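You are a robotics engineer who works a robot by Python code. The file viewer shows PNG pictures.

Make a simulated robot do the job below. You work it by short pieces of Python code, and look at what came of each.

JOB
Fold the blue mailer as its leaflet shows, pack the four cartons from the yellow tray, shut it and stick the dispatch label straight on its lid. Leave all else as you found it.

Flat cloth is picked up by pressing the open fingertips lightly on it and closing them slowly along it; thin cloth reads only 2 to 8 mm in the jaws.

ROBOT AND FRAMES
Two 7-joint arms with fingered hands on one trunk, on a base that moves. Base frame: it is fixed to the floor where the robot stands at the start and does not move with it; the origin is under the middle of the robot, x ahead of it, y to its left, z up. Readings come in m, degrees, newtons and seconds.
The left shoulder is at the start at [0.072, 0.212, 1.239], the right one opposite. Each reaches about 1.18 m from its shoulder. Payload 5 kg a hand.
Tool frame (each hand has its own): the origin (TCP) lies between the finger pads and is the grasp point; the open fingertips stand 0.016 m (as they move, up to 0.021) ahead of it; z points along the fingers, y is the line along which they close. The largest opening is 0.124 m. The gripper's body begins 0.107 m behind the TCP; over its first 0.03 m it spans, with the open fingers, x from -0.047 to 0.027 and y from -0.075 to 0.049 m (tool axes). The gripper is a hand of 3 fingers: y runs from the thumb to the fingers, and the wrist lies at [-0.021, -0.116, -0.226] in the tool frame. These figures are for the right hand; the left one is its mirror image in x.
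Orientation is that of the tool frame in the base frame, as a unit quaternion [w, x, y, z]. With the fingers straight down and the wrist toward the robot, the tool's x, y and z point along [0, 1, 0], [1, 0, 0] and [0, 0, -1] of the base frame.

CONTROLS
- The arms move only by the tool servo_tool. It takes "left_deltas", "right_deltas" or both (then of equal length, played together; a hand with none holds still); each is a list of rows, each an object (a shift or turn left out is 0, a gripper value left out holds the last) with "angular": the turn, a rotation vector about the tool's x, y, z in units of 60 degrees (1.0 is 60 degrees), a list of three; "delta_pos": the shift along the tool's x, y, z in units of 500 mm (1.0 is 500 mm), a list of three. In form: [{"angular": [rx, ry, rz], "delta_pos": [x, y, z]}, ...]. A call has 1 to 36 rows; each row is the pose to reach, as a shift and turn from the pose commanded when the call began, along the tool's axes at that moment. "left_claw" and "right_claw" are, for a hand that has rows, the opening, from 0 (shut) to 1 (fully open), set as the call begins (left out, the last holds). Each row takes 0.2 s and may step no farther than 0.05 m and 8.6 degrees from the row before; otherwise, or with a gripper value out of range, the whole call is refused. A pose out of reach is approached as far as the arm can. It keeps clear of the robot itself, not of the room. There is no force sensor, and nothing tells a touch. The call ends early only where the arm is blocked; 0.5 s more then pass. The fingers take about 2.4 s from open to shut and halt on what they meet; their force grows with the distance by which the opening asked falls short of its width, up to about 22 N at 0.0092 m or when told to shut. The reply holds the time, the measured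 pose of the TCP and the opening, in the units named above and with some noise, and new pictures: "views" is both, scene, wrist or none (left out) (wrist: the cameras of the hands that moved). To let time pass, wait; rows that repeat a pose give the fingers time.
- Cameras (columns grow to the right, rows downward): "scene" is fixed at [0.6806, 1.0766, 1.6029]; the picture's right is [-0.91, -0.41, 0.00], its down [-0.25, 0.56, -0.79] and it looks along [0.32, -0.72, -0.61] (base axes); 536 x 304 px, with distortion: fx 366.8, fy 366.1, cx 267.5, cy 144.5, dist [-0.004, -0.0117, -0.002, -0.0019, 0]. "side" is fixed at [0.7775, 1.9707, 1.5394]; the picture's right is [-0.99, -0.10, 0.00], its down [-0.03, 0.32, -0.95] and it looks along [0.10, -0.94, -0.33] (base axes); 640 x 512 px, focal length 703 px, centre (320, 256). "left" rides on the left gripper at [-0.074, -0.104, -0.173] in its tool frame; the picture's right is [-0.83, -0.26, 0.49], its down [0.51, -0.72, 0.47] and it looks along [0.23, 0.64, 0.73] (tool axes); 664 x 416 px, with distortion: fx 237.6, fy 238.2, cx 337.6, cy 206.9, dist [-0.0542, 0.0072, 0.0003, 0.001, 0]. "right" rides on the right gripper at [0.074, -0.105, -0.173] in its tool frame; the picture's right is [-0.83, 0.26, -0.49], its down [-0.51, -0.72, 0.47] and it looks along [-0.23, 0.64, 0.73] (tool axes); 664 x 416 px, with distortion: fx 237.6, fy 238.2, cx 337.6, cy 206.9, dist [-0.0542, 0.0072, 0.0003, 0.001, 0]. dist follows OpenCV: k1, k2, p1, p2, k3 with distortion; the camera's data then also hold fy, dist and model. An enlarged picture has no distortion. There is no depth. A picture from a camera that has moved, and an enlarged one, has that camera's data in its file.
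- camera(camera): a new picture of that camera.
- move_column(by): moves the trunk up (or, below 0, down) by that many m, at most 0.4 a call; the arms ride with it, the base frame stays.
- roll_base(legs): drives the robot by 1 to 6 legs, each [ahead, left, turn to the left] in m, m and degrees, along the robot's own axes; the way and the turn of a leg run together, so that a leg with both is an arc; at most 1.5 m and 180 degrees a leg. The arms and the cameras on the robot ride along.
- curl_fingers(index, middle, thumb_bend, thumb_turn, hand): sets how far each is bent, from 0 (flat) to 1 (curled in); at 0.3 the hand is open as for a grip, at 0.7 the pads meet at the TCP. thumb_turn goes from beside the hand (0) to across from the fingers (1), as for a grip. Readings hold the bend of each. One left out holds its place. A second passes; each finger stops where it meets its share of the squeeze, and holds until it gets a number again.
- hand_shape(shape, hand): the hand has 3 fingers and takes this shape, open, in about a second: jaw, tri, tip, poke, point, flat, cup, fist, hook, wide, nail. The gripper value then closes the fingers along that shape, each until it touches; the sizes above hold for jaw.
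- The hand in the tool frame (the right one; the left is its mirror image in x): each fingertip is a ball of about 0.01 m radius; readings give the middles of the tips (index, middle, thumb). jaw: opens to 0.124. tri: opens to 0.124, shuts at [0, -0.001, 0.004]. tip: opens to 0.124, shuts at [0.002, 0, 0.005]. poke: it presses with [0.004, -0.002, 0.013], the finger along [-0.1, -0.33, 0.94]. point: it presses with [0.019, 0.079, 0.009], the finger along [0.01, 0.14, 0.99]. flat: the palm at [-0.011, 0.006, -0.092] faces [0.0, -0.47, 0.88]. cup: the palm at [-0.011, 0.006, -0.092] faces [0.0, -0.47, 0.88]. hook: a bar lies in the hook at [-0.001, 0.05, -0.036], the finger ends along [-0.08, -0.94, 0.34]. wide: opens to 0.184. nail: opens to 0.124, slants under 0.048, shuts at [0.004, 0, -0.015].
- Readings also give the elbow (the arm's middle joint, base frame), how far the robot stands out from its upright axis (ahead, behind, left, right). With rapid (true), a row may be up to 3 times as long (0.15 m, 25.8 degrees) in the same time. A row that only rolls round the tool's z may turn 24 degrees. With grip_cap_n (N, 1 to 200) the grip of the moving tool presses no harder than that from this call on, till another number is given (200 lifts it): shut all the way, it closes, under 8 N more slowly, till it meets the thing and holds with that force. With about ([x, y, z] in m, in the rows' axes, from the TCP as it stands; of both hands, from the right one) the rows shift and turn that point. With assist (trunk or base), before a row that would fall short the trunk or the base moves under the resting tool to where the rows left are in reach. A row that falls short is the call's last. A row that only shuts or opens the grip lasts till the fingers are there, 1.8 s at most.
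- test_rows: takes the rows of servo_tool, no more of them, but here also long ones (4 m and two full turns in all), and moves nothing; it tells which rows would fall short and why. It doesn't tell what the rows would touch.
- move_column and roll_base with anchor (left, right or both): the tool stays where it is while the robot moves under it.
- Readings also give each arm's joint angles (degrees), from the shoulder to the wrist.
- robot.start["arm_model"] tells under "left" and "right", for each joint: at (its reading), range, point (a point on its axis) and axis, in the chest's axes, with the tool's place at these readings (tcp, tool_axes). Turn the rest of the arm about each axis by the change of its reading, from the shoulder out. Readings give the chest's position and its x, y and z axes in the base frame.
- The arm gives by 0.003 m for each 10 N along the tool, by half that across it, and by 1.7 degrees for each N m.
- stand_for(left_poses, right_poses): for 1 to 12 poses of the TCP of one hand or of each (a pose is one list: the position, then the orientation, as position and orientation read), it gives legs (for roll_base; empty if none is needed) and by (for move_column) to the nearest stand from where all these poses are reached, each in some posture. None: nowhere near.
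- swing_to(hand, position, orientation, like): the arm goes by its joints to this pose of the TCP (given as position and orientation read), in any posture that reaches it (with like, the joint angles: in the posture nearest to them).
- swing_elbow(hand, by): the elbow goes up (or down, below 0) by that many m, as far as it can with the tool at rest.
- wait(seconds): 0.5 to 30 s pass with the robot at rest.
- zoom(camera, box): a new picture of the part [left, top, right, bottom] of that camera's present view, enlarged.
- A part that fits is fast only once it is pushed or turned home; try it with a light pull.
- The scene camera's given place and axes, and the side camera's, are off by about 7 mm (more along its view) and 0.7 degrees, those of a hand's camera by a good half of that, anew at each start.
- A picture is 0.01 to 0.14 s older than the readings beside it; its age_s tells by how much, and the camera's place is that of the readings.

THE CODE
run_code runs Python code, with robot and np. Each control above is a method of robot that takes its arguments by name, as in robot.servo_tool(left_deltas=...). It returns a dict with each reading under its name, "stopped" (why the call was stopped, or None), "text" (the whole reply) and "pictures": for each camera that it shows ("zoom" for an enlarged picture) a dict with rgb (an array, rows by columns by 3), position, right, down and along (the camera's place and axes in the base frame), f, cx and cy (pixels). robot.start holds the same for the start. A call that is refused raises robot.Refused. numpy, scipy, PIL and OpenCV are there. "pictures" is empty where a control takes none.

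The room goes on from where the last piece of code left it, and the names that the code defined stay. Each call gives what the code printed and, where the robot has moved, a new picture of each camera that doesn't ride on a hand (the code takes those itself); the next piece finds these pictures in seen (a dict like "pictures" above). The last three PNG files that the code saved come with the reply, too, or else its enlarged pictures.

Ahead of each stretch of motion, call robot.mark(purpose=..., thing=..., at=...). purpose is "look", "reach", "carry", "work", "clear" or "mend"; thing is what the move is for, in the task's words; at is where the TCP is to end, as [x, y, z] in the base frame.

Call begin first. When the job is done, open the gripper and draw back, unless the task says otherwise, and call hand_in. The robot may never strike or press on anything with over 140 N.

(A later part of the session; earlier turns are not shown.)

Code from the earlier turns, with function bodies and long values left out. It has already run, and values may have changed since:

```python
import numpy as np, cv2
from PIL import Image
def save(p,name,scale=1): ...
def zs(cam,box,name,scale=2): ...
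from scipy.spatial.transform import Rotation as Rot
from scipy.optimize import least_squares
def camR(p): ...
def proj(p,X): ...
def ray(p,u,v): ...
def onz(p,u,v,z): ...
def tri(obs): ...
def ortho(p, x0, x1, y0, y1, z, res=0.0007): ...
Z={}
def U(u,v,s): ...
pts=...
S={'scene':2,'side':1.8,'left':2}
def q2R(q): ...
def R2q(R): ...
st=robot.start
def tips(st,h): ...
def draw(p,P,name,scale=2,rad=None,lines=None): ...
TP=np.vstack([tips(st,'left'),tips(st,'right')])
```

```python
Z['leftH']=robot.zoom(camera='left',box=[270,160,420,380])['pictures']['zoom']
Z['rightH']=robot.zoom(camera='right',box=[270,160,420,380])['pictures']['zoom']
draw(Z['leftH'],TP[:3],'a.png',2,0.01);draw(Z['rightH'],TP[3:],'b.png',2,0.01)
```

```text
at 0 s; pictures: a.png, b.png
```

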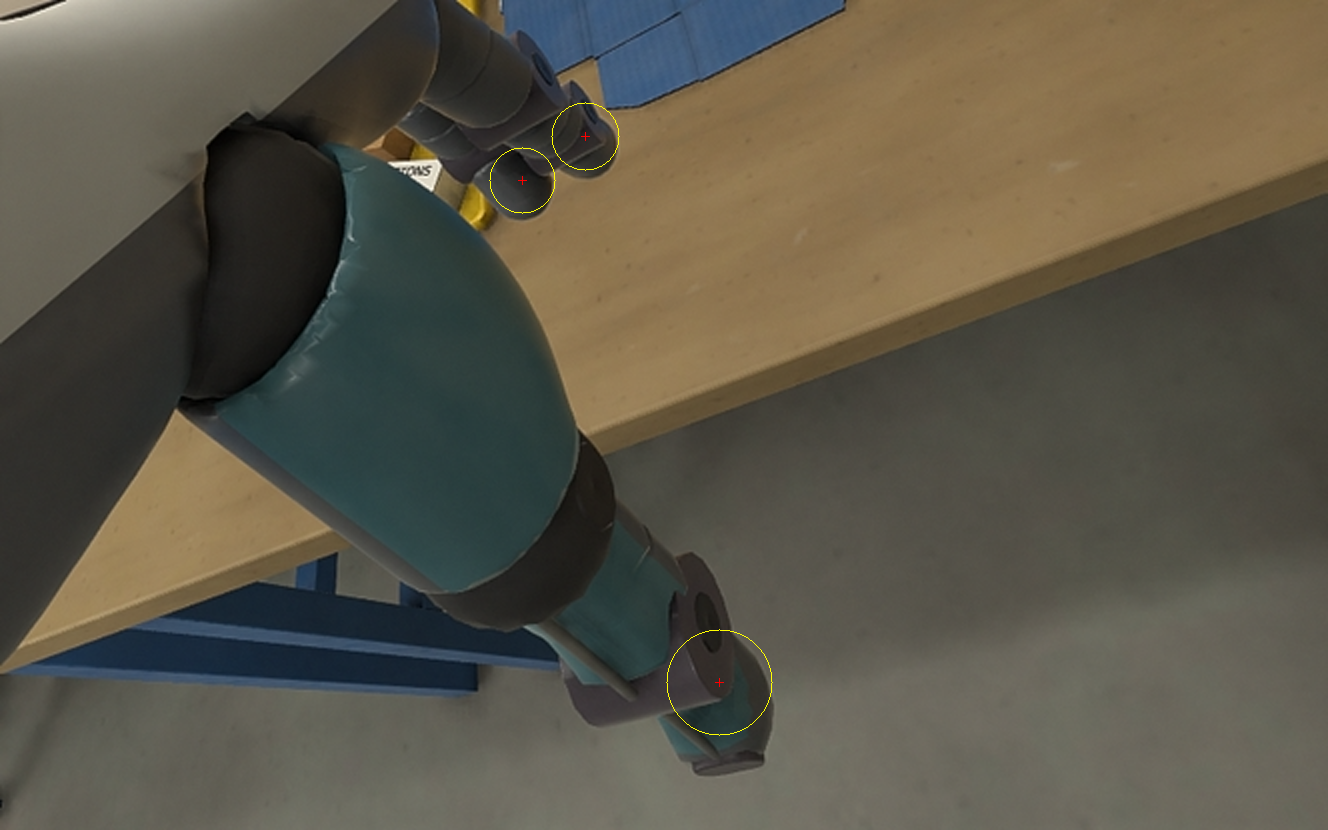

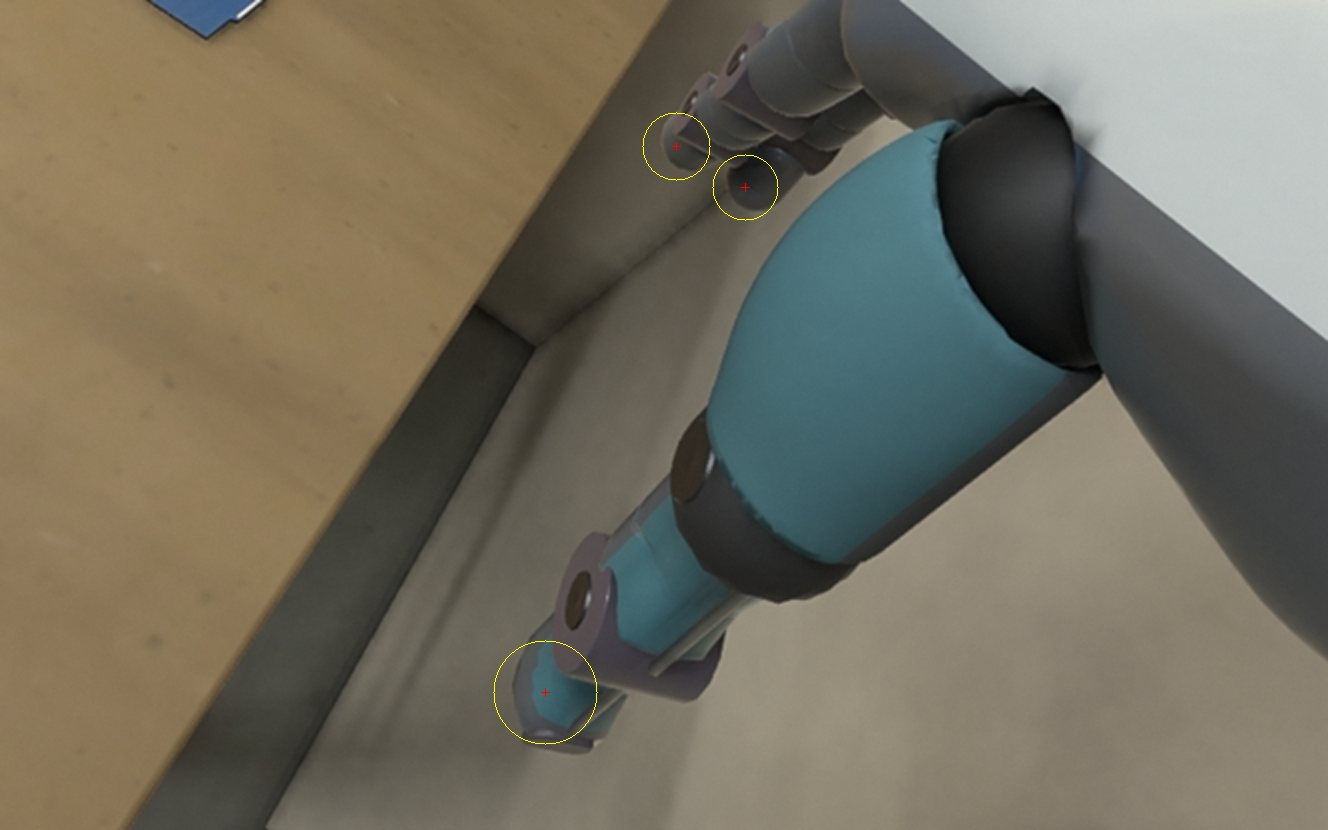

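```python
S.update(right=2)
pts['slotR_back']['right']=(787,395);pts['slotR_front']['right']=(657,448);pts['slotL_back']['right']=(401,106);pts['slotL_front']['right']=(199,120)
pts['Rin_back']['right']=(1050,549);pts['Rin_front']['right']=(888,677)
pts['earFR']=dict(left=(950,493),right=(635,643),scene=(914,193),side=(1071,414))
pts['earFR']=dict(left=(950,493),right=(635,643))
pts['Lin_front']=dict(scene=(520,573),side=(735,769))
pts['earFL']=dict(scene=(681,525),side=(917,709),left=(372,786))
pts['lidflapL']=dict(scene=(159,287),left=(331,463))
free={'lab_bl':dict(side=(355,211),left=(717,114),right=(1168,311)),
'lab_br':dict(side=(417,174),left=(826,53),right=(1246,389)),
'lab_fr':dict(side=(609,197),left=(869,117),right=(1143,426)),
'lab_fl':dict(side=(549,236),left=(750,183),right=(1053,336))}
known=[('scene',Z['sceneL'],(826,455),TP[2]),('scene',Z['sceneL'],(175,357),TP[1]),('scene',Z['sceneR'],(718,492),TP[5]),('scene',Z['sceneR'],(294,438),TP[3]),
('side',Z['sideH'],(439,518),TP[5]),('side',Z['sideH'],(98,517),TP[3]),('side',Z['sideH'],(1172,725),TP[2]),('side',Z['sideH'],(705,730),TP[1]),
('left',Z['leftH'],(583,145),TP[0]),('left',Z['leftH'],(519,187),TP[1]),('left',Z['leftH'],(716,697),TP[2]),
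('right',Z['rightH'],(693,138),TP[3]),('right',Z['rightH'],(760,179),TP[4]),('right',Z['rightH'],(566,692),TP[5])]
CAMS=['scene','side','left','right']
def corr(p,c):
    # c: rotvec(3), shift(3) in the camera's own axes
    R=camR(p); Rn=Rot.from_rotvec(c[:3]).as_matrix().T@R
    q=dict(p); q['right'],q['down'],q['along']=Rn; q['position']=np.array(p['position'])+c[3:]@R; return q
names=list(pts); fn=list(free)
def unpack(x):
    C={c:x[6*i:6*i+6] for i,c in enumerate(CAMS)}; z=x[24]; P=x[25:25+2*len(names)].reshape(-1,2); F=x[25+2*len(names):].reshape(-1,3); return C,z,P,F
def resid(x):
    C,z,P,F=unpack(x); r=[]
    for c in CAMS:
        k=1 if c in('scene','side') else 0.6
        r+=list(C[c][:3]/np.radians(0.7*k))+list(C[c][3:]/(0.007*k))
    for i,n in enumerate(names):
        for c,uv in pts[n].items(): r+=list((proj(corr(Z[c],C[c]),[*P[i],z])[0]-U(*uv,S[c]))/0.7)
    for i,n in enumerate(fn):
        for c,uv in free[n].items(): r+=list((proj(corr(Z[c],C[c]),F[i])[0]-U(*uv,S[c]))/0.7)
    for c,p,uv,X in known:
        d=(X-p['position'])@p['along']; r+=list((proj(corr(p,C[c]),X)[0]-U(*uv,2))/(0.0012*p['f']/d))
    return np.array(r)
x0=np.concatenate([np.zeros(24),[0.865],np.concatenate([onz(Z[list(pts[n])[0]],*U(*list(pts[n].values())[0],S[list(pts[n])[0]]),0.865)[:2] for n in names]),np.concatenate([tri([(Z[c],*U(*uv,S[c])) for c,uv in free[n].items()])[0] for n in fn])])
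sol=least_squares(resid,x0,loss='soft_l1'); C,zt,P,F=unpack(sol.x)
print(zt,np.abs(sol.fun).max(),np.sqrt(np.mean(sol.fun**2)))
cov=np.linalg.inv(sol.jac.T@sol.jac); print('sd z',np.sqrt(cov[24,24]))
for c in CAMS: print(c,np.degrees(C[c][:3]).round(2),C[c][3:].round(4))
for n,p in zip(names,P): print(n,p.round(4))
for n,p in zip(fn,F): print(n,p.round(4))
CAL=C
def zoomc(cam,box): return corr(robot.zoom(camera=cam,box=box)['pictures']['zoom'],CAL[cam])
def camc(cam): return corr(robot.camera(camera=cam)['pictures'][cam],CAL[cam])
Image.fromarray(ortho(corr(Z['scene'],C['scene']),0.78,1.4,-0.15,0.53,zt,0.0006)).save('a.png')
```

```text
0.8529409988493275 1.9237077700381664 0.6018183303021137
sd z 0.0011000699757621598
scene [-0.01 -0.61  0.45] [-0.0104  0.0003  0.011 ]
side [-0.28  0.12 -0.17] [-0.0022 -0.0015  0.0008]
left [-0.05  0.22 -0.26] [-0.0001 -0.0029 -0.0009]
right [ 0.17 -0.23  0.28] [-0.0035  0.0021 -0.0006]
slotR_back [1.0323 0.0691]
slotR_front [0.9494 0.0794]
slotL_back [1.0607 0.2963]
slotL_front [0.9774 0.3068]
Rin_back [ 1.0439 -0.0912]
Rin_front [ 0.8986 -0.073 ]
lidflapR [ 1.2586 -0.0176]
earFR [0.8485 0.0129]
Lin_front [0.9644 0.4658]
earFL [0.8949 0.3947]
lidflapL [1.3   0.327]
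lab_bl [ 1.2323 -0.0641  0.9263]
lab_br [ 1.2127 -0.1374  0.9252]
lab_fr [ 1.101  -0.1027  0.9261]
lab_fl [ 1.1223 -0.0305  0.9259]
at 0 s; pictures: a.png
```

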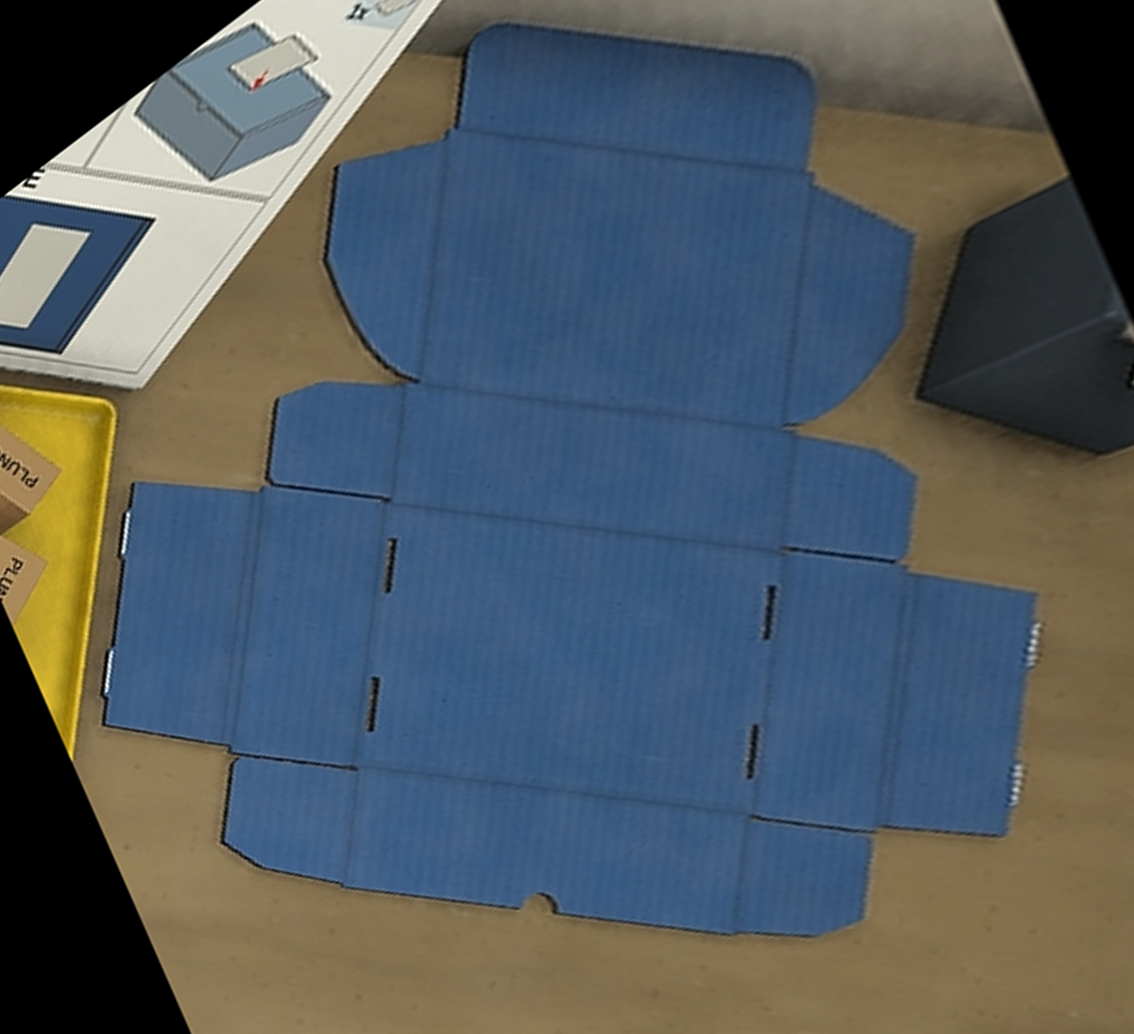

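```python
ZT=0.850
class Fr:
    def __init__(s,x,y,deg,z=None):
        s.o=np.array([x,y,ZT if z is None else z]); s.deg=deg; s.R=Rot.from_euler('z',deg,degrees=True).as_matrix()
    def w(s,p): return s.o+np.array(p,float)@s.R.T
    def l(s,p): return (np.array(p,float)-s.o)@s.R
B=Fr(1.00495,0.1879,-7.07)
def mosaic(cam,Bf,x0,x1,y0,y1,z,res,n=(3,3),grid=0.05):
    xs=np.arange(x1,x0,-res); ys=np.arange(y1,y0,-res); out=np.zeros((len(xs),len(ys),3),np.uint8)
    full=camc(cam); H,W=full['rgb'].shape[:2]
    for ii in np.array_split(np.arange(len(xs)),n[0]):
        for jj in np.array_split(np.arange(len(ys)),n[1]):
            XX,YY=np.meshgrid(xs[ii],ys[jj],indexing='ij'); Pw=Bf.w(np.stack([XX.ravel(),YY.ravel(),np.full(XX.size,z)],1))
            uv=proj(full,Pw[::37]); b=[max(0,uv[:,0].min()-4),max(0,uv[:,1].min()-4),min(W,uv[:,0].max()+4),min(H,uv[:,1].max()+4)]
            if b[2]-b[0]<8 or b[3]-b[1]<8: continue
            p=zoomc(cam,[int(v) for v in b]); uv=proj(p,Pw).astype(np.float32)
            out[ii[0]:ii[-1]+1,jj[0]:jj[-1]+1]=cv2.remap(p['rgb'],uv[:,0].reshape(XX.shape),uv[:,1].reshape(XX.shape),cv2.INTER_CUBIC)
    if grid:
        for g in np.arange(np.ceil(x0/grid),np.floor(x1/grid)+1)*grid:
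            r=int(round((x1-g)/res)); cv2.line(out,(0,r),(12,r),(255,0,0),1); cv2.putText(out,'%d'%round(g*1000),(14,r+4),0,0.4,(255,255,0),1)
        for g in np.arange(np.ceil(y0/grid),np.floor(y1/grid)+1)*grid:
            c=int(round((y1-g)/res)); cv2.line(out,(c,0),(c,12),(255,0,0),1); cv2.putText(out,'%d'%round(g*1000),(c-12,24),0,0.4,(255,255,0),1)
    return out
m=mosaic('scene',B,-0.2,0.4,-0.3,0.3,0.003,0.0005); Image.fromarray(m).save('a.png')
m=mosaic('right',B,-0.2,0.4,-0.3,0.3,0.003,0.0005); Image.fromarray(m).save('b.png')
```

```text
at 0 s; pictures: a.png, b.png
```

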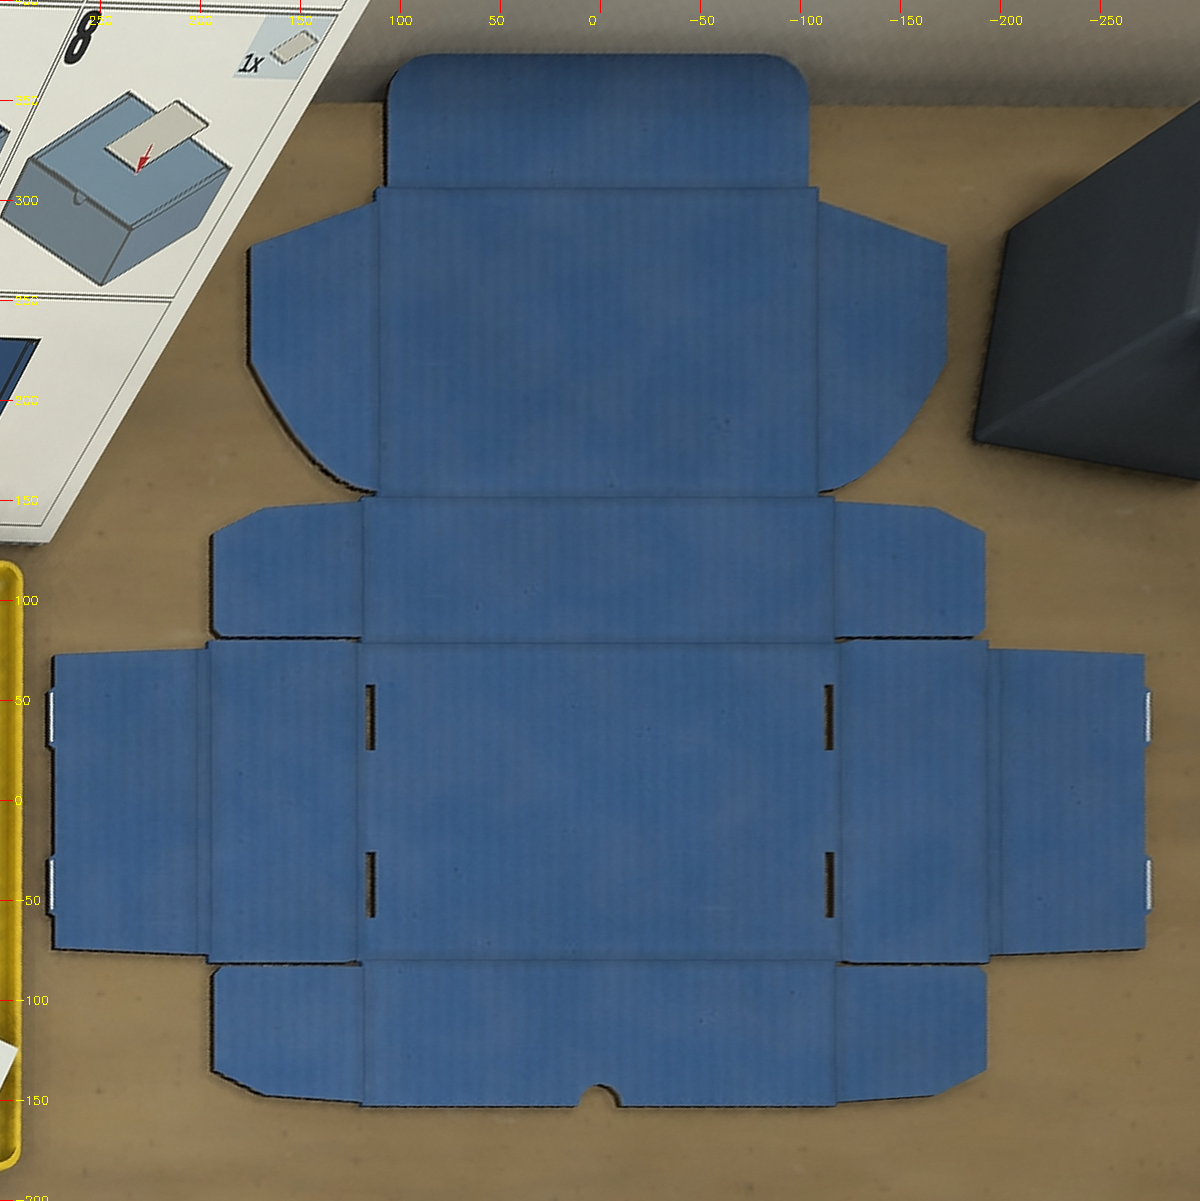

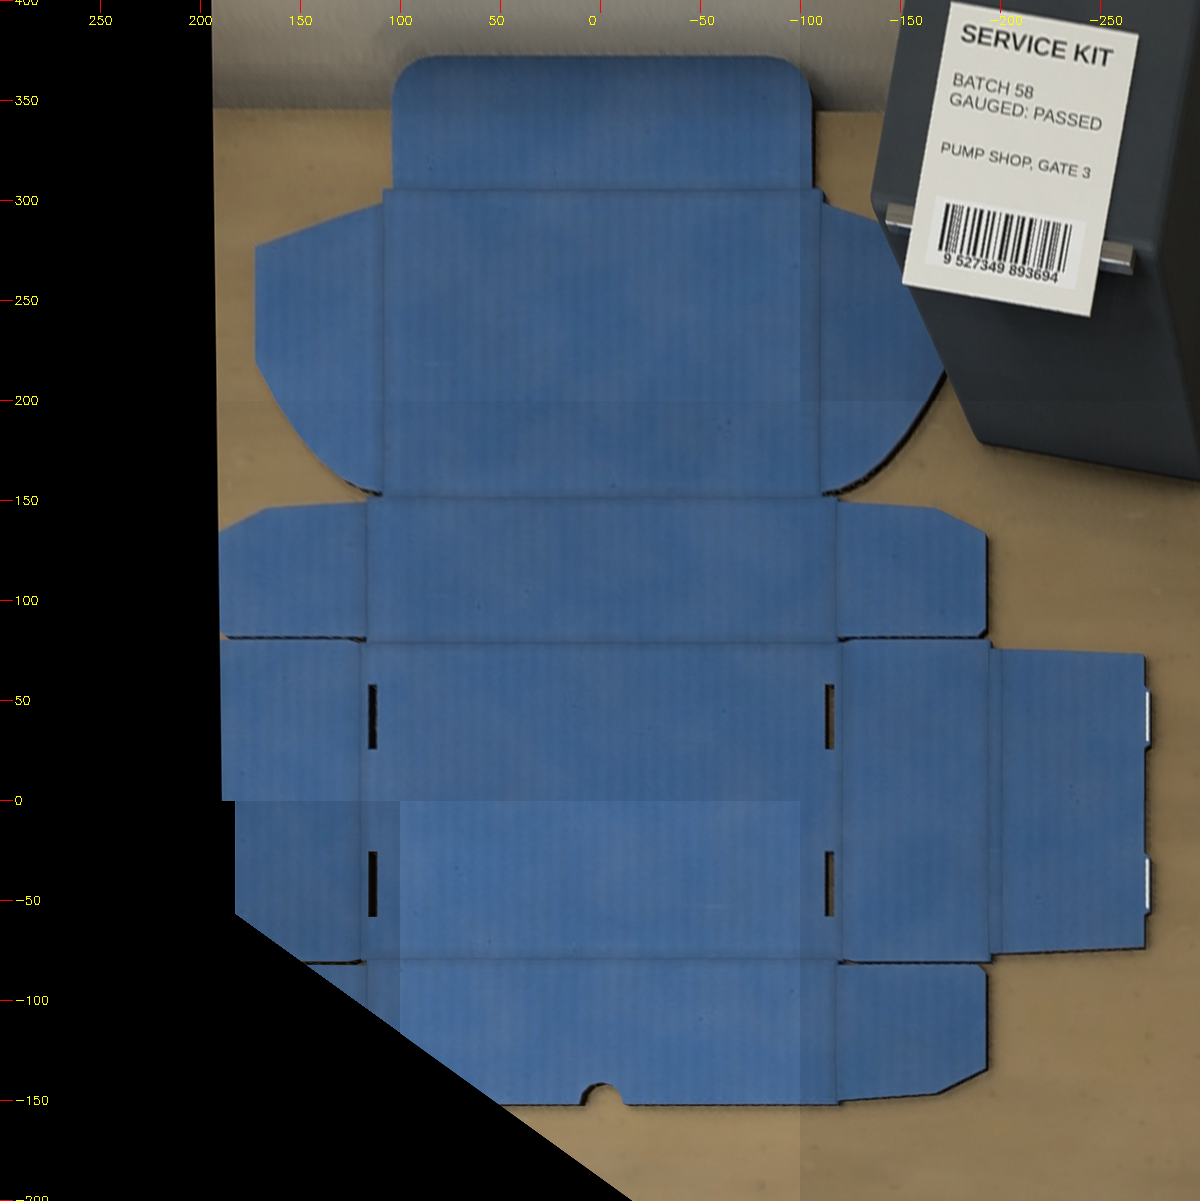

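```python
m=mosaic('scene',B,-0.45,0.45,-0.6,0.8,0.0,0.0012,n=(2,3),grid=0.1); Image.fromarray(m).save('a.png')
zs('side',[310,270,370,315],'b.png',1.6)
zs('side',[445,160,535,215],'c.png',1.8);
```

```text
at 0 s; pictures: a.png, b.png, c.png
```

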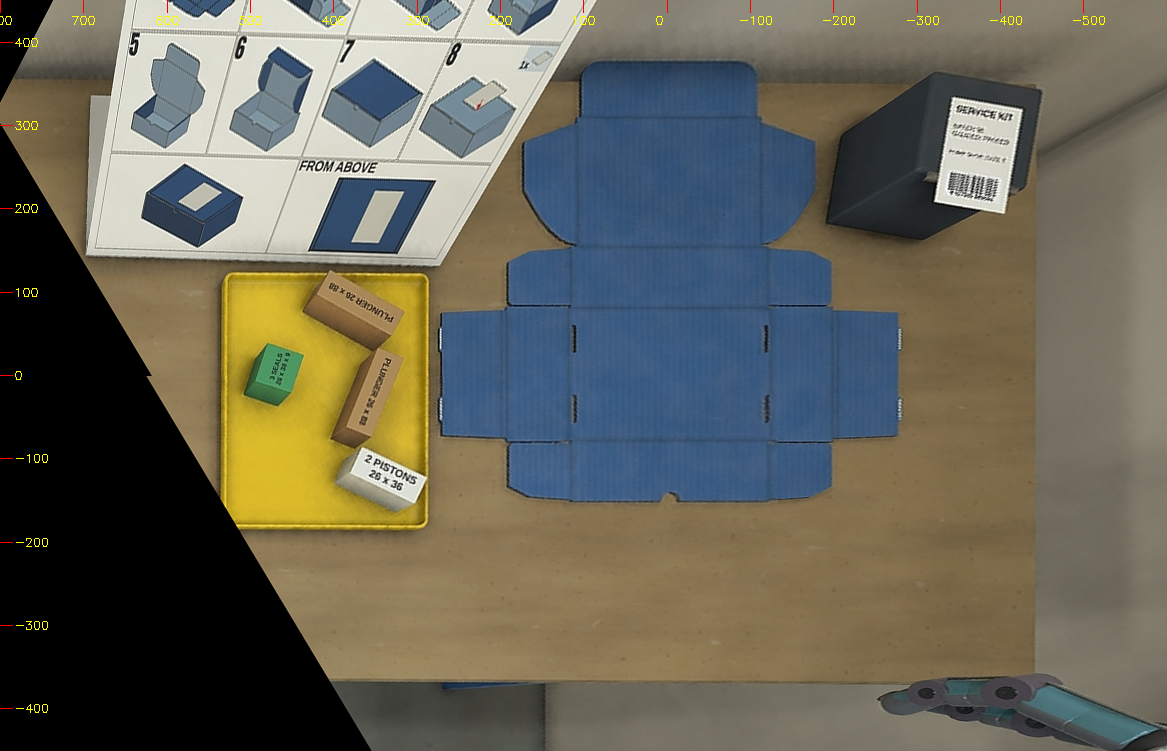

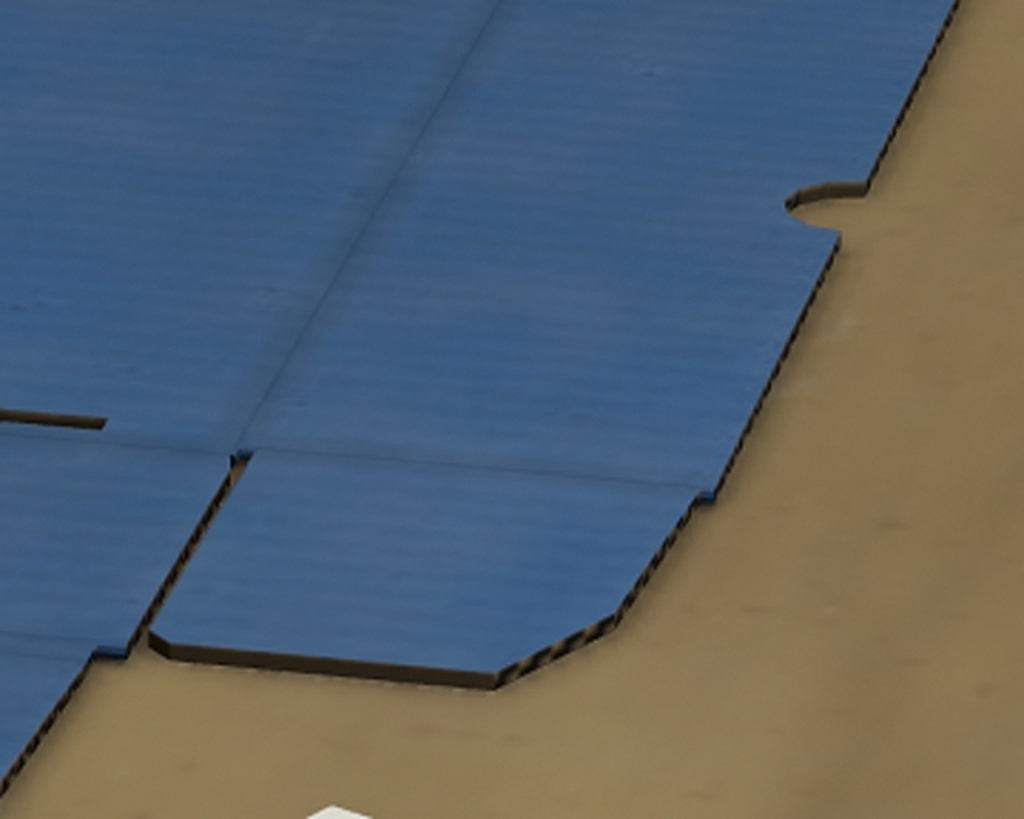

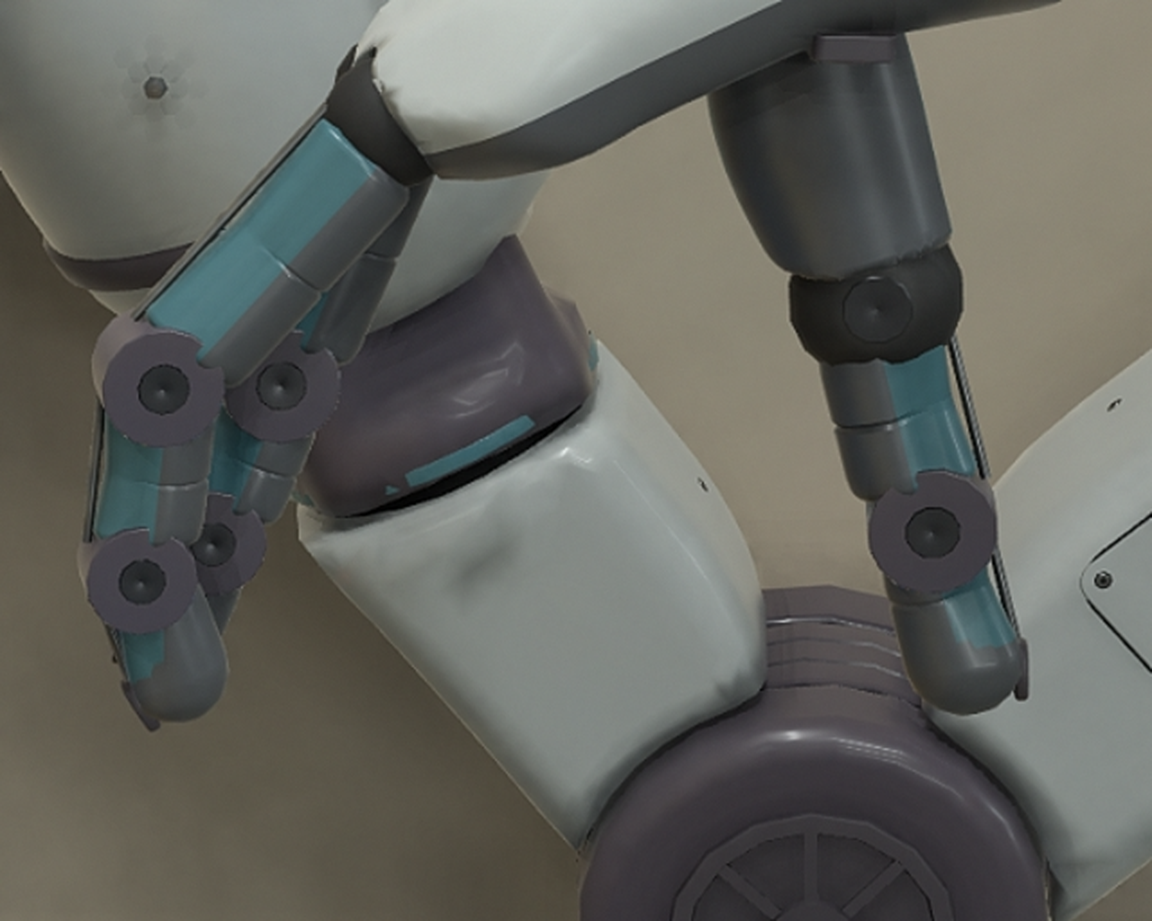

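```python
B0=Fr(1.00495,0.1879,-7.07)
pc=corr(Z['rightH'],CAL['right'])
print('room corner',B0.l(onz(pc,*U(535,345,2),0.0)), B0.l(onz(pc,*U(270,825,2),0.0)), B0.l(onz(pc,*U(478,307,2),0.0)))
sc=corr(st['pictures']['scene'],CAL['scene']); sd=corr(st['pictures']['side'],CAL['side'])
for n,a,b in [('leaf top right',(157,94),(162,202)),('leaf bottom right',(211,187),(225,311))]:
    X,e=tri([(sc,*a),(sd,*b)]);print(n,B0.l(X).round(3),e)
print('foot',onz(sd,578,487,0.02).round(3),B0.l([0,0,0]))
pH=corr(Z['sideH'],CAL['side'])
def intool(p,uv,s,st,h,xt):
    o,d=ray(p,*U(*uv,s)); R=q2R(st[h+'_orientation']); o=(o-st[h+'_position'])@R; d=d@R
    return (o+d*(xt-o[0])/d[0]).round(4)
for n,uv,xt in [('iMCP',(180,280),0.025),('iPIP',(139,412),0.024),('iDIP',(113,480),0.02),('itip',(98,517),0.0095),('mPIP',(84,383),-0.003),('mDIP',(77,466),-0.005),('tCMC',(360,228),0.015),('tMCP',(398,372),0.015),('tIP',(424,464),0.012),('ttip',(439,518),0.0),
  ('back1',(175,228),0.0),('back2',(270,165),0),('back3',(385,100),0),('palm1',(250,303),0),('palm2',(320,257),0),('palm3',(470,185),0),('flangeT',(405,42),-0.01),('flangeB',(510,165),-0.01),('cam',(572,92),0.074)]:
    print(n,intool(pH,uv,2,st,'right',xt))
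zs('side',[420,60,640,260],'a.png',1.6);
```

```text
room corner [ 0.37153345 -0.63989944 -0.85      ] [-0.28506106 -0.64449091 -0.85      ] [ 0.36949138 -0.53170061 -0.85      ]
leaf top right [0.273 0.275 0.265] [0.0, 0.0]
leaf bottom right [0.126 0.281 0.005] [0.0012, 0.0012]
foot [ 0.114 -0.096  0.02 ] [-0.9741818  -0.31016244 -0.85      ]
iMCP [ 0.025   0.04   -0.1008]
iPIP [ 0.024   0.0551 -0.0448]
iDIP [ 0.02    0.0651 -0.0148]
itip [0.0095 0.0711 0.0037]
mPIP [-0.003   0.0791 -0.0511]
mDIP [-0.005   0.081  -0.0149]
tCMC [ 0.015  -0.0333 -0.1223]
tMCP [ 0.015  -0.0518 -0.0626]
tIP [ 0.012  -0.0647 -0.0233]
ttip [ 0.     -0.0727  0.0023]
back1 [ 0.      0.043  -0.1181]
back2 [ 0.      0.0046 -0.1451]
back3 [ 0.     -0.0415 -0.1728]
palm1 [ 0.      0.0106 -0.0873]
palm2 [ 0.     -0.0177 -0.1073]
palm3 [ 0.     -0.0781 -0.1385]
flangeT [-0.01   -0.0488 -0.1953]
flangeB [-0.01   -0.0946 -0.1456]
cam [ 0.074  -0.1128 -0.1882]
at 0 s; pictures: a.png
```

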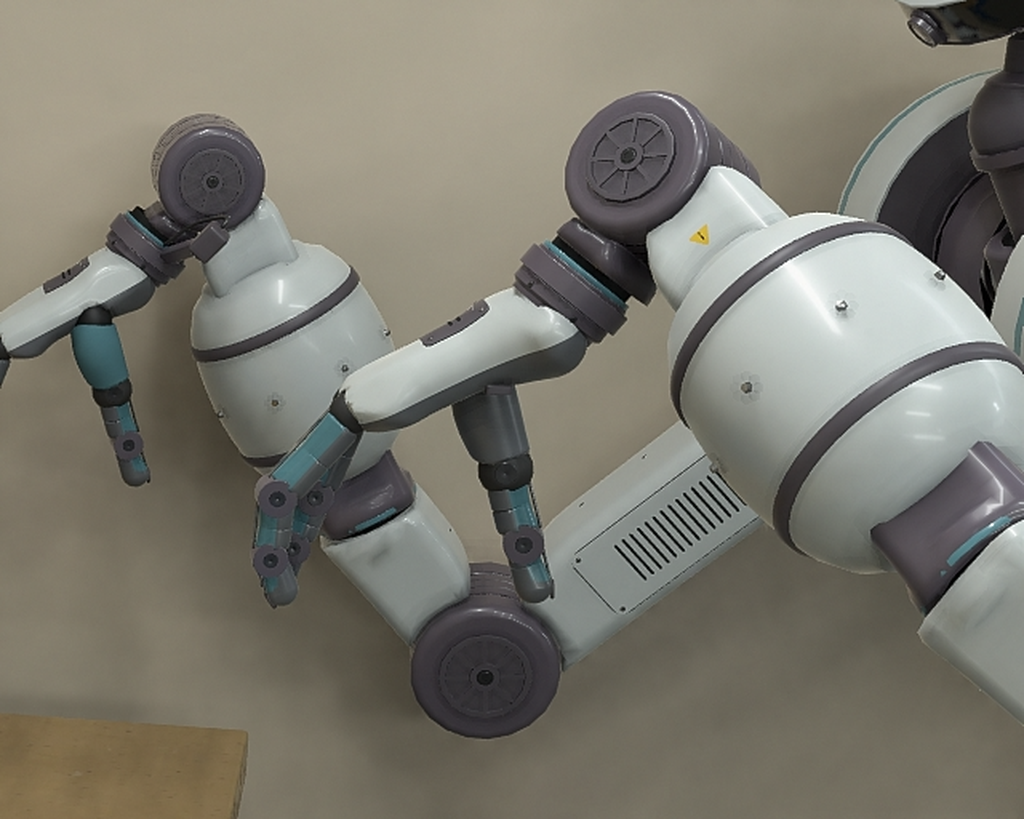

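```python
AM=robot.start['arm_model']
def rotm(a,t):
    a=np.array(a,float);a/=np.linalg.norm(a);K=np.array([[0,-a[2],a[1]],[a[2],0,-a[0]],[-a[1],a[0],0]]);return np.eye(3)+np.sin(t)*K+(1-np.cos(t))*K@K
def chest(s): return np.array(s['chest position']),np.array(s['chest axes']).T
def fk(h,q,ch):
    m=AM[h];R=np.eye(3);t=np.zeros(3);P=[];A=[]
    for i in range(7):
        p=np.array(m['point'][i]);a=np.array(m['axis'][i]);P.append(R@p+t);A.append(R@a)
        Ri=rotm(a,np.radians(q[i]-m['at'][i]));t=t+R@(p-Ri@p);R=R@Ri
    c,Rc=ch
    return c+Rc@(R@np.array(m['tcp'])+t),Rc@R@np.array(m['tool_axes']).T,c+np.array(P)@Rc.T,np.array(A)@Rc.T
for h in ['left','right']:
    p,R,P,A=fk(h,st[h+'_joint angles'],chest(st));print(p.round(4),R.round(3),P.round(3))
def ik(h,p,R,q0,ch,elbow=None,n=60):
    q=np.array(q0,float);lim=np.array(AM[h]['range'])
    for it in range(n):
        pp,RR,P,A=fk(h,q,ch)
        e=np.concatenate([p-pp,0.3*Rot.from_matrix(R@RR.T).as_rotvec()])
        J=np.vstack([np.cross(A,pp-P).T,0.3*A.T])
        Ji=J.T@np.linalg.inv(J@J.T+1e-4*np.eye(6)); dq=Ji@e
        if elbow is not None:
            Je=np.zeros((3,7));Je[:,:3]=np.cross(A[:3],P[3]-P[:3]).T
            nv=np.linalg.svd(J)[2][-1]; ve=Je@nv; k=ve@(np.array(elbow)-P[3])/(ve@ve+1e-3)
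            if it<n-10: dq+=nv*np.clip(0.5*k,-0.15,0.15)
        elif np.linalg.norm(e)<2e-5: break
        m=np.abs(dq).max()
        if m>0.3: dq*=0.3/m
        q=np.clip(q+np.degrees(dq),lim[:,0],lim[:,1])
    return q,np.linalg.norm(e),P
RD=np.array([[0,1,0],[1,0,0],[0,0,-1.]]).T
def ori(yaw=0,pitch=0,roll=0,F=None):
    # pitch>0: finger tips tilt away from the wrist (toward tool +y); roll>0: tips tilt toward tool +x ; yaw about the vertical
    F=B if F is None else F
    return F.R@Rot.from_euler('z',yaw,degrees=True).as_matrix()@RD@Rot.from_euler('y',roll,degrees=True).as_matrix()@Rot.from_euler('x',-pitch,degrees=True).as_matrix()
print(ori(0,30,0,Fr(0,0,0)).round(2),ori(0,0,30,Fr(0,0,0)).round(2))
B1=Fr(*B0.w([-0.24,0.0,0])[:2],-7.07)
def chest_at(x,y,dz=0):
    c,Rc=chest(st);F=Fr(*B0.w([x,y,0])[:2],-7.07,0.0);return F.w(c+[0,0,dz]),F.R@Rc
tests=[('left','hold0',B0,[0.0,0.078,0.015],(-90,0,0)),('left','hold',B1,[0.0,0.078,0.015],(-90,0,0)),
('right','front0',B1,[-0.15,-0.06,0.0],(0,40,0)),('right','front0y',B1,[-0.15,-0.06,0.0],(35,40,0)),('right','front1',B1,[-0.06,-0.06,0.06],(0,20,0)),
('right','lid0',B1,[0.28,-0.13,0.0],(100,20,0)),('right','lid1',B1,[0.07,-0.09,0.06],(120,45,0)),
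('right','ear',B1,[0,-0.17,0.04],(0,0,0)),('left','ear',B1,[0,0.17,0.04],(0,0,0)),
('right','side0',B1,[0,-0.27,0.0],(90,25,0)),('right','side1',B1,[0,-0.118,0.03],(90,0,0)),('left','side0',B1,[0,0.27,0.0],(-90,25,0)),
('left','cart',B0,[0.07,0.39,0.02],(-30,0,0)),('right','label',B0,[0.14,-0.24,0.076],(0,80,0))]
for rx,ry,dz in [(-0.88,0.08,0),(-0.88,0.08,0.1)]:
  ch=chest_at(rx,ry,dz);print(rx,ry,dz)
  for h,n,F,p,o in tests:
    s=1 if h=='left' else -1
    el=B0.w([rx+0.3,ry+s*0.52,0.25+dz])
    q,e,P=ik(h,F.w(p),ori(*o),st[h+'_joint angles'],ch,el)
    print(h,n,q.round(0),round(e,4),'elbow',B0.l(P[3]).round(2),'wrist',B0.l(P[5]).round(2))
```

```text
[0.5496 0.3304 1.1143] [[-0.001  1.     0.001]
 [ 1.     0.001 -0.   ]
 [-0.     0.001 -1.   ]] [[0.072 0.128 1.239]
 [0.072 0.212 1.239]
 [0.103 0.345 1.195]
 [0.206 0.653 1.108]
 [0.299 0.571 1.185]
 [0.434 0.352 1.34 ]
 [0.467 0.352 1.296]]
[ 0.7526 -0.2546  1.0422] [[ 0.  1.  0.]
 [ 1. -0.  0.]
 [ 0.  0. -1.]] [[ 0.072 -0.128  1.239]
 [ 0.072 -0.212  1.239]
 [ 0.161 -0.235  1.129]
 [ 0.397 -0.29   0.895]
 [ 0.495 -0.289  1.003]
 [ 0.637 -0.276  1.268]
 [ 0.67  -0.276  1.224]]
[[ 0.    0.87  0.5 ]
 [ 1.    0.    0.  ]
 [ 0.    0.5  -0.87]] [[ 0.    1.    0.  ]
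 [ 0.87  0.    0.5 ]
 [ 0.5   0.   -0.87]]
-0.88 0.08 0
left hold0 [ 99.  19. -73.  55. 102. -70. -62.] 0.0 elbow [-0.36  0.41  0.26] wrist [0.02 0.19 0.24]
left hold [ 90.  39. -73. 105.  88. -62. -32.] 0.0 elbow [-0.45  0.57  0.22] wrist [-0.22  0.19  0.24]
right front0 [  90.   53. -123.  144.  -40. -100.  106.] 0.0086 elbow [-0.54 -0.5   0.23] wrist [-0.62 -0.08  0.09]
right front0y [ 117.   68. -147.  140.  -59.  -52.  122.] 0.0 elbow [-0.61 -0.57  0.36] wrist [-0.57 -0.21  0.1 ]
right front1 [ 84.  58. -82. 143.   6. -86.  85.] 0.0 elbow [-0.57 -0.52  0.24] wrist [-0.49 -0.08  0.23]
right lid0 [ 103.   12.  -37.    2.   92. -100. -112.] 0.0235 elbow [-0.36 -0.25  0.25] wrist [ 0.07 -0.31  0.18]
right lid1 [  91.   39.  -73.   60.  152.  -98. -101.] 0.0 elbow [-0.45 -0.4   0.22] wrist [-0.03 -0.29  0.14]
right ear [ 72.  63. -55. 127.  39. -76.  60.] 0.0 elbow [-0.62 -0.54  0.23] wrist [-0.36 -0.19  0.27]
left ear [ 87.  46. -73. 126.  34. -88.  75.] 0.0 elbow [-0.49  0.61  0.22] wrist [-0.36  0.19  0.27]
right side0 [ 68.  66. -51.  87. 135. -72. -91.] 0.0 elbow [-0.65 -0.56  0.23] wrist [-0.22 -0.47  0.16]
right side1 [ 79.  56. -57. 106.  98. -71. -50.] 0.0 elbow [-0.56 -0.51  0.22] wrist [-0.22 -0.23  0.26]
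left side0 [ 79.  61. -67.  98. 132. -55. -81.] 0.0 elbow [-0.59  0.69  0.24] wrist [-0.22  0.47  0.16]
left cart [ 93.  40. -62.  64.  77. -55. -14.] 0.0 elbow [-0.45  0.58  0.25] wrist [-0.02  0.47  0.25]
right label [ 87.  40. -87.  65. 104.  58. -29.] 0.0 elbow [-0.47 -0.41  0.19] wrist [-0.1  -0.26  0.  ]
-0.88 0.08 0.1
left hold0 [ 96.  16. -78.  47. 106. -64. -70.] 0.0 elbow [-0.37  0.39  0.33] wrist [0.02 0.19 0.24]
left hold [ 88.  38. -82. 100.  87. -53. -37.] 0.0 elbow [-0.46  0.56  0.3 ] wrist [-0.22  0.19  0.24]
right front0 [  85.   48. -127.  133.  -44.  -99.  115.] 0.0 elbow [-0.53 -0.47  0.29] wrist [-0.62 -0.08  0.1 ]
right front0y [ 104.   60. -144.  129.  -67.  -58.  128.] 0.0 elbow [-0.56 -0.53  0.4 ] wrist [-0.57 -0.21  0.1 ]
right front1 [  88.   56. -100.  136.   -5.  -80.   96.] 0.0 elbow [-0.55 -0.51  0.34] wrist [-0.49 -0.08  0.23]
right lid0 [  97.   11.  -27.    2.   82.  -96. -117.] 0.05 elbow [-0.38 -0.24  0.3 ] wrist [ 0.05 -0.3   0.2 ]
right lid1 [  89.   34.  -81.   49.  154. -100. -112.] 0.0 elbow [-0.44 -0.37  0.3 ] wrist [-0.03 -0.29  0.14]
right ear [ 81.  64. -79. 122.  31. -64.  70.] 0.0 elbow [-0.61 -0.55  0.35] wrist [-0.36 -0.19  0.27]
left ear [ 86.  46. -85. 121.  26. -79.  80.] 0.0 elbow [-0.5   0.61  0.31] wrist [-0.36  0.19  0.27]
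right side0 [  83.   64.  -83.   79.  149.  -65. -108.] 0.0 elbow [-0.61 -0.55  0.36] wrist [-0.22 -0.47  0.16]
right side1 [ 82.  56. -73. 101. 100. -59. -57.] 0.0 elbow [-0.56 -0.51  0.33] wrist [-0.22 -0.23  0.26]
left side0 [ 85.  58. -86.  90. 144. -49. -97.] 0.0 elbow [-0.57  0.68  0.34] wrist [-0.22  0.47  0.16]
left cart [ 91.  38. -71.  57.  83. -45. -18.] 0.0 elbow [-0.44  0.56  0.33] wrist [-0.02  0.47  0.25]
right label [ 84.  32. -94.  49. 102.  64. -19.] 0.0 elbow [-0.45 -0.35  0.25] wrist [-0.1  -0.26  0.  ]
at 0 s; pictures: none, as the robot has not moved
```

```python
tgt=B0.w([-0.85,0.12,0])[:2]; x,y,hd=st['robot x, y, heading']
turn=-7.07-hd; d=tgt-[x,y]; a=np.radians(hd+turn/2)
leg=[float(d[0]*np.cos(a)+d[1]*np.sin(a)),float(-d[0]*np.sin(a)+d[1]*np.cos(a)),turn]; print(leg)
robot.mark(purpose='reach',thing='blue mailer',at=[float(v) for v in B0.w([0,0.08,0.05])])
r=robot.roll_base(legs=[leg]); print(r['text'])
cur=r
```

```text
[0.15055544552104022, 0.4238894340376304, -7.2700000000000005]
t: 4.4
left_position: [0.769, 0.6667, 1.1142]
left_orientation: [0.0, 0.754, 0.657, -0.001]
left_finger_gap: 0.124
left_shape: jaw
left_bend: [0.3, 0.3, 0.3, 0.97]
left_fingertips: [[-0.0085, 0.0711, 0.003], [0.0158, 0.0716, 0.0054], [-0.0014, -0.0722, 0.0009]]
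left_joint angles: [62.0, 68.1, -10.1, 137.7, 66.2, -98.1, 47.6]
left_elbow: [0.4725, 1.0328, 1.1069]
right_position: [0.89, 0.0597, 1.0424]
right_orientation: [0.0, 0.754, 0.657, 0.0]
right_finger_gap: 0.1238
right_shape: jaw
right_bend: [0.3, 0.3, 0.3, 0.97]
right_fingertips: [[0.0095, 0.0705, 0.004], [-0.0161, 0.0724, 0.0051], [0.0004, -0.0719, 0.0018]]
right_joint angles: [66.2, 9.3, 1.2, 112.9, 10.2, -114.8, 2.8]
right_elbow: [0.5346, 0.0748, 0.8945]
trunk travel left (down, up): [-0.434, 0.13]
robot x, y, heading: [0.1823, 0.4153, -7.6]
stands out: [0.848, 0.26, 0.747, 0.362]
chest position: [0.2328, 0.4058, 1.2482]
chest axes: [[0.8815, -0.1206, -0.4565], [0.136, 0.9907, 0.0008], [0.4521, -0.0628, 0.8897]]
at 4 s; pictures: scene, side
```

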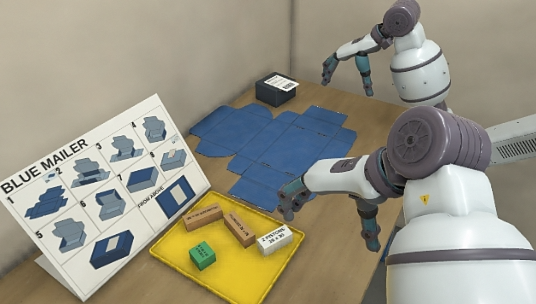

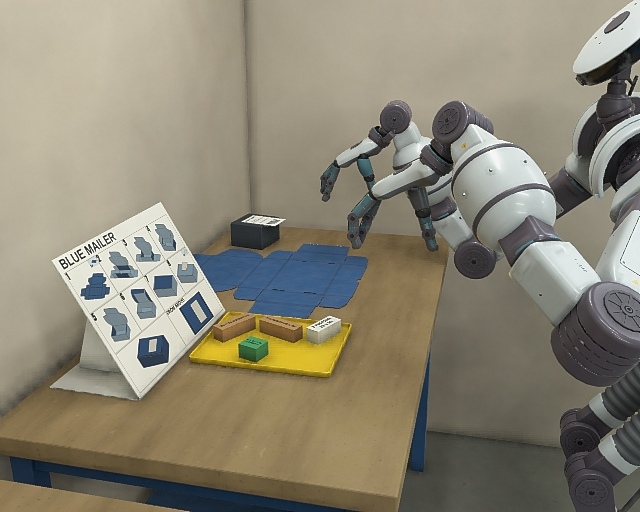

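```python
r=robot.camera(camera='left'); print(r['text']); print([k for k in r])
for i in range(3):
    r=robot.camera(camera='left'); print(r.get('left_position'),r.get('right_position'),r['pictures']['left']['position'])
Z['left2']=robot.zoom(camera='left',box=[330,0,664,210])['pictures']['zoom']
Z['right2']=robot.zoom(camera='right',box=[0,0,400,250])['pictures']['zoom']
PB=np.array([[*p,zt] for p in P_]) if False else None
C_,zt_,Pb,Fl=unpack(sol.x)
PB=np.vstack([np.c_[Pb,np.full(len(Pb),zt_)],Fl])
draw(corr(Z['left2'],CAL['left']),PB,'a.png',2);draw(corr(Z['right2'],CAL['right']),PB,'b.png',2)
```

```text
taken
['stopped', 'text', 'taken', 'pictures']
None None [0.6536 0.607  1.287 ]
None None [0.6536 0.607  1.287 ]
None None [0.6536 0.607  1.287 ]
at 4 s; pictures: a.png, b.png
```

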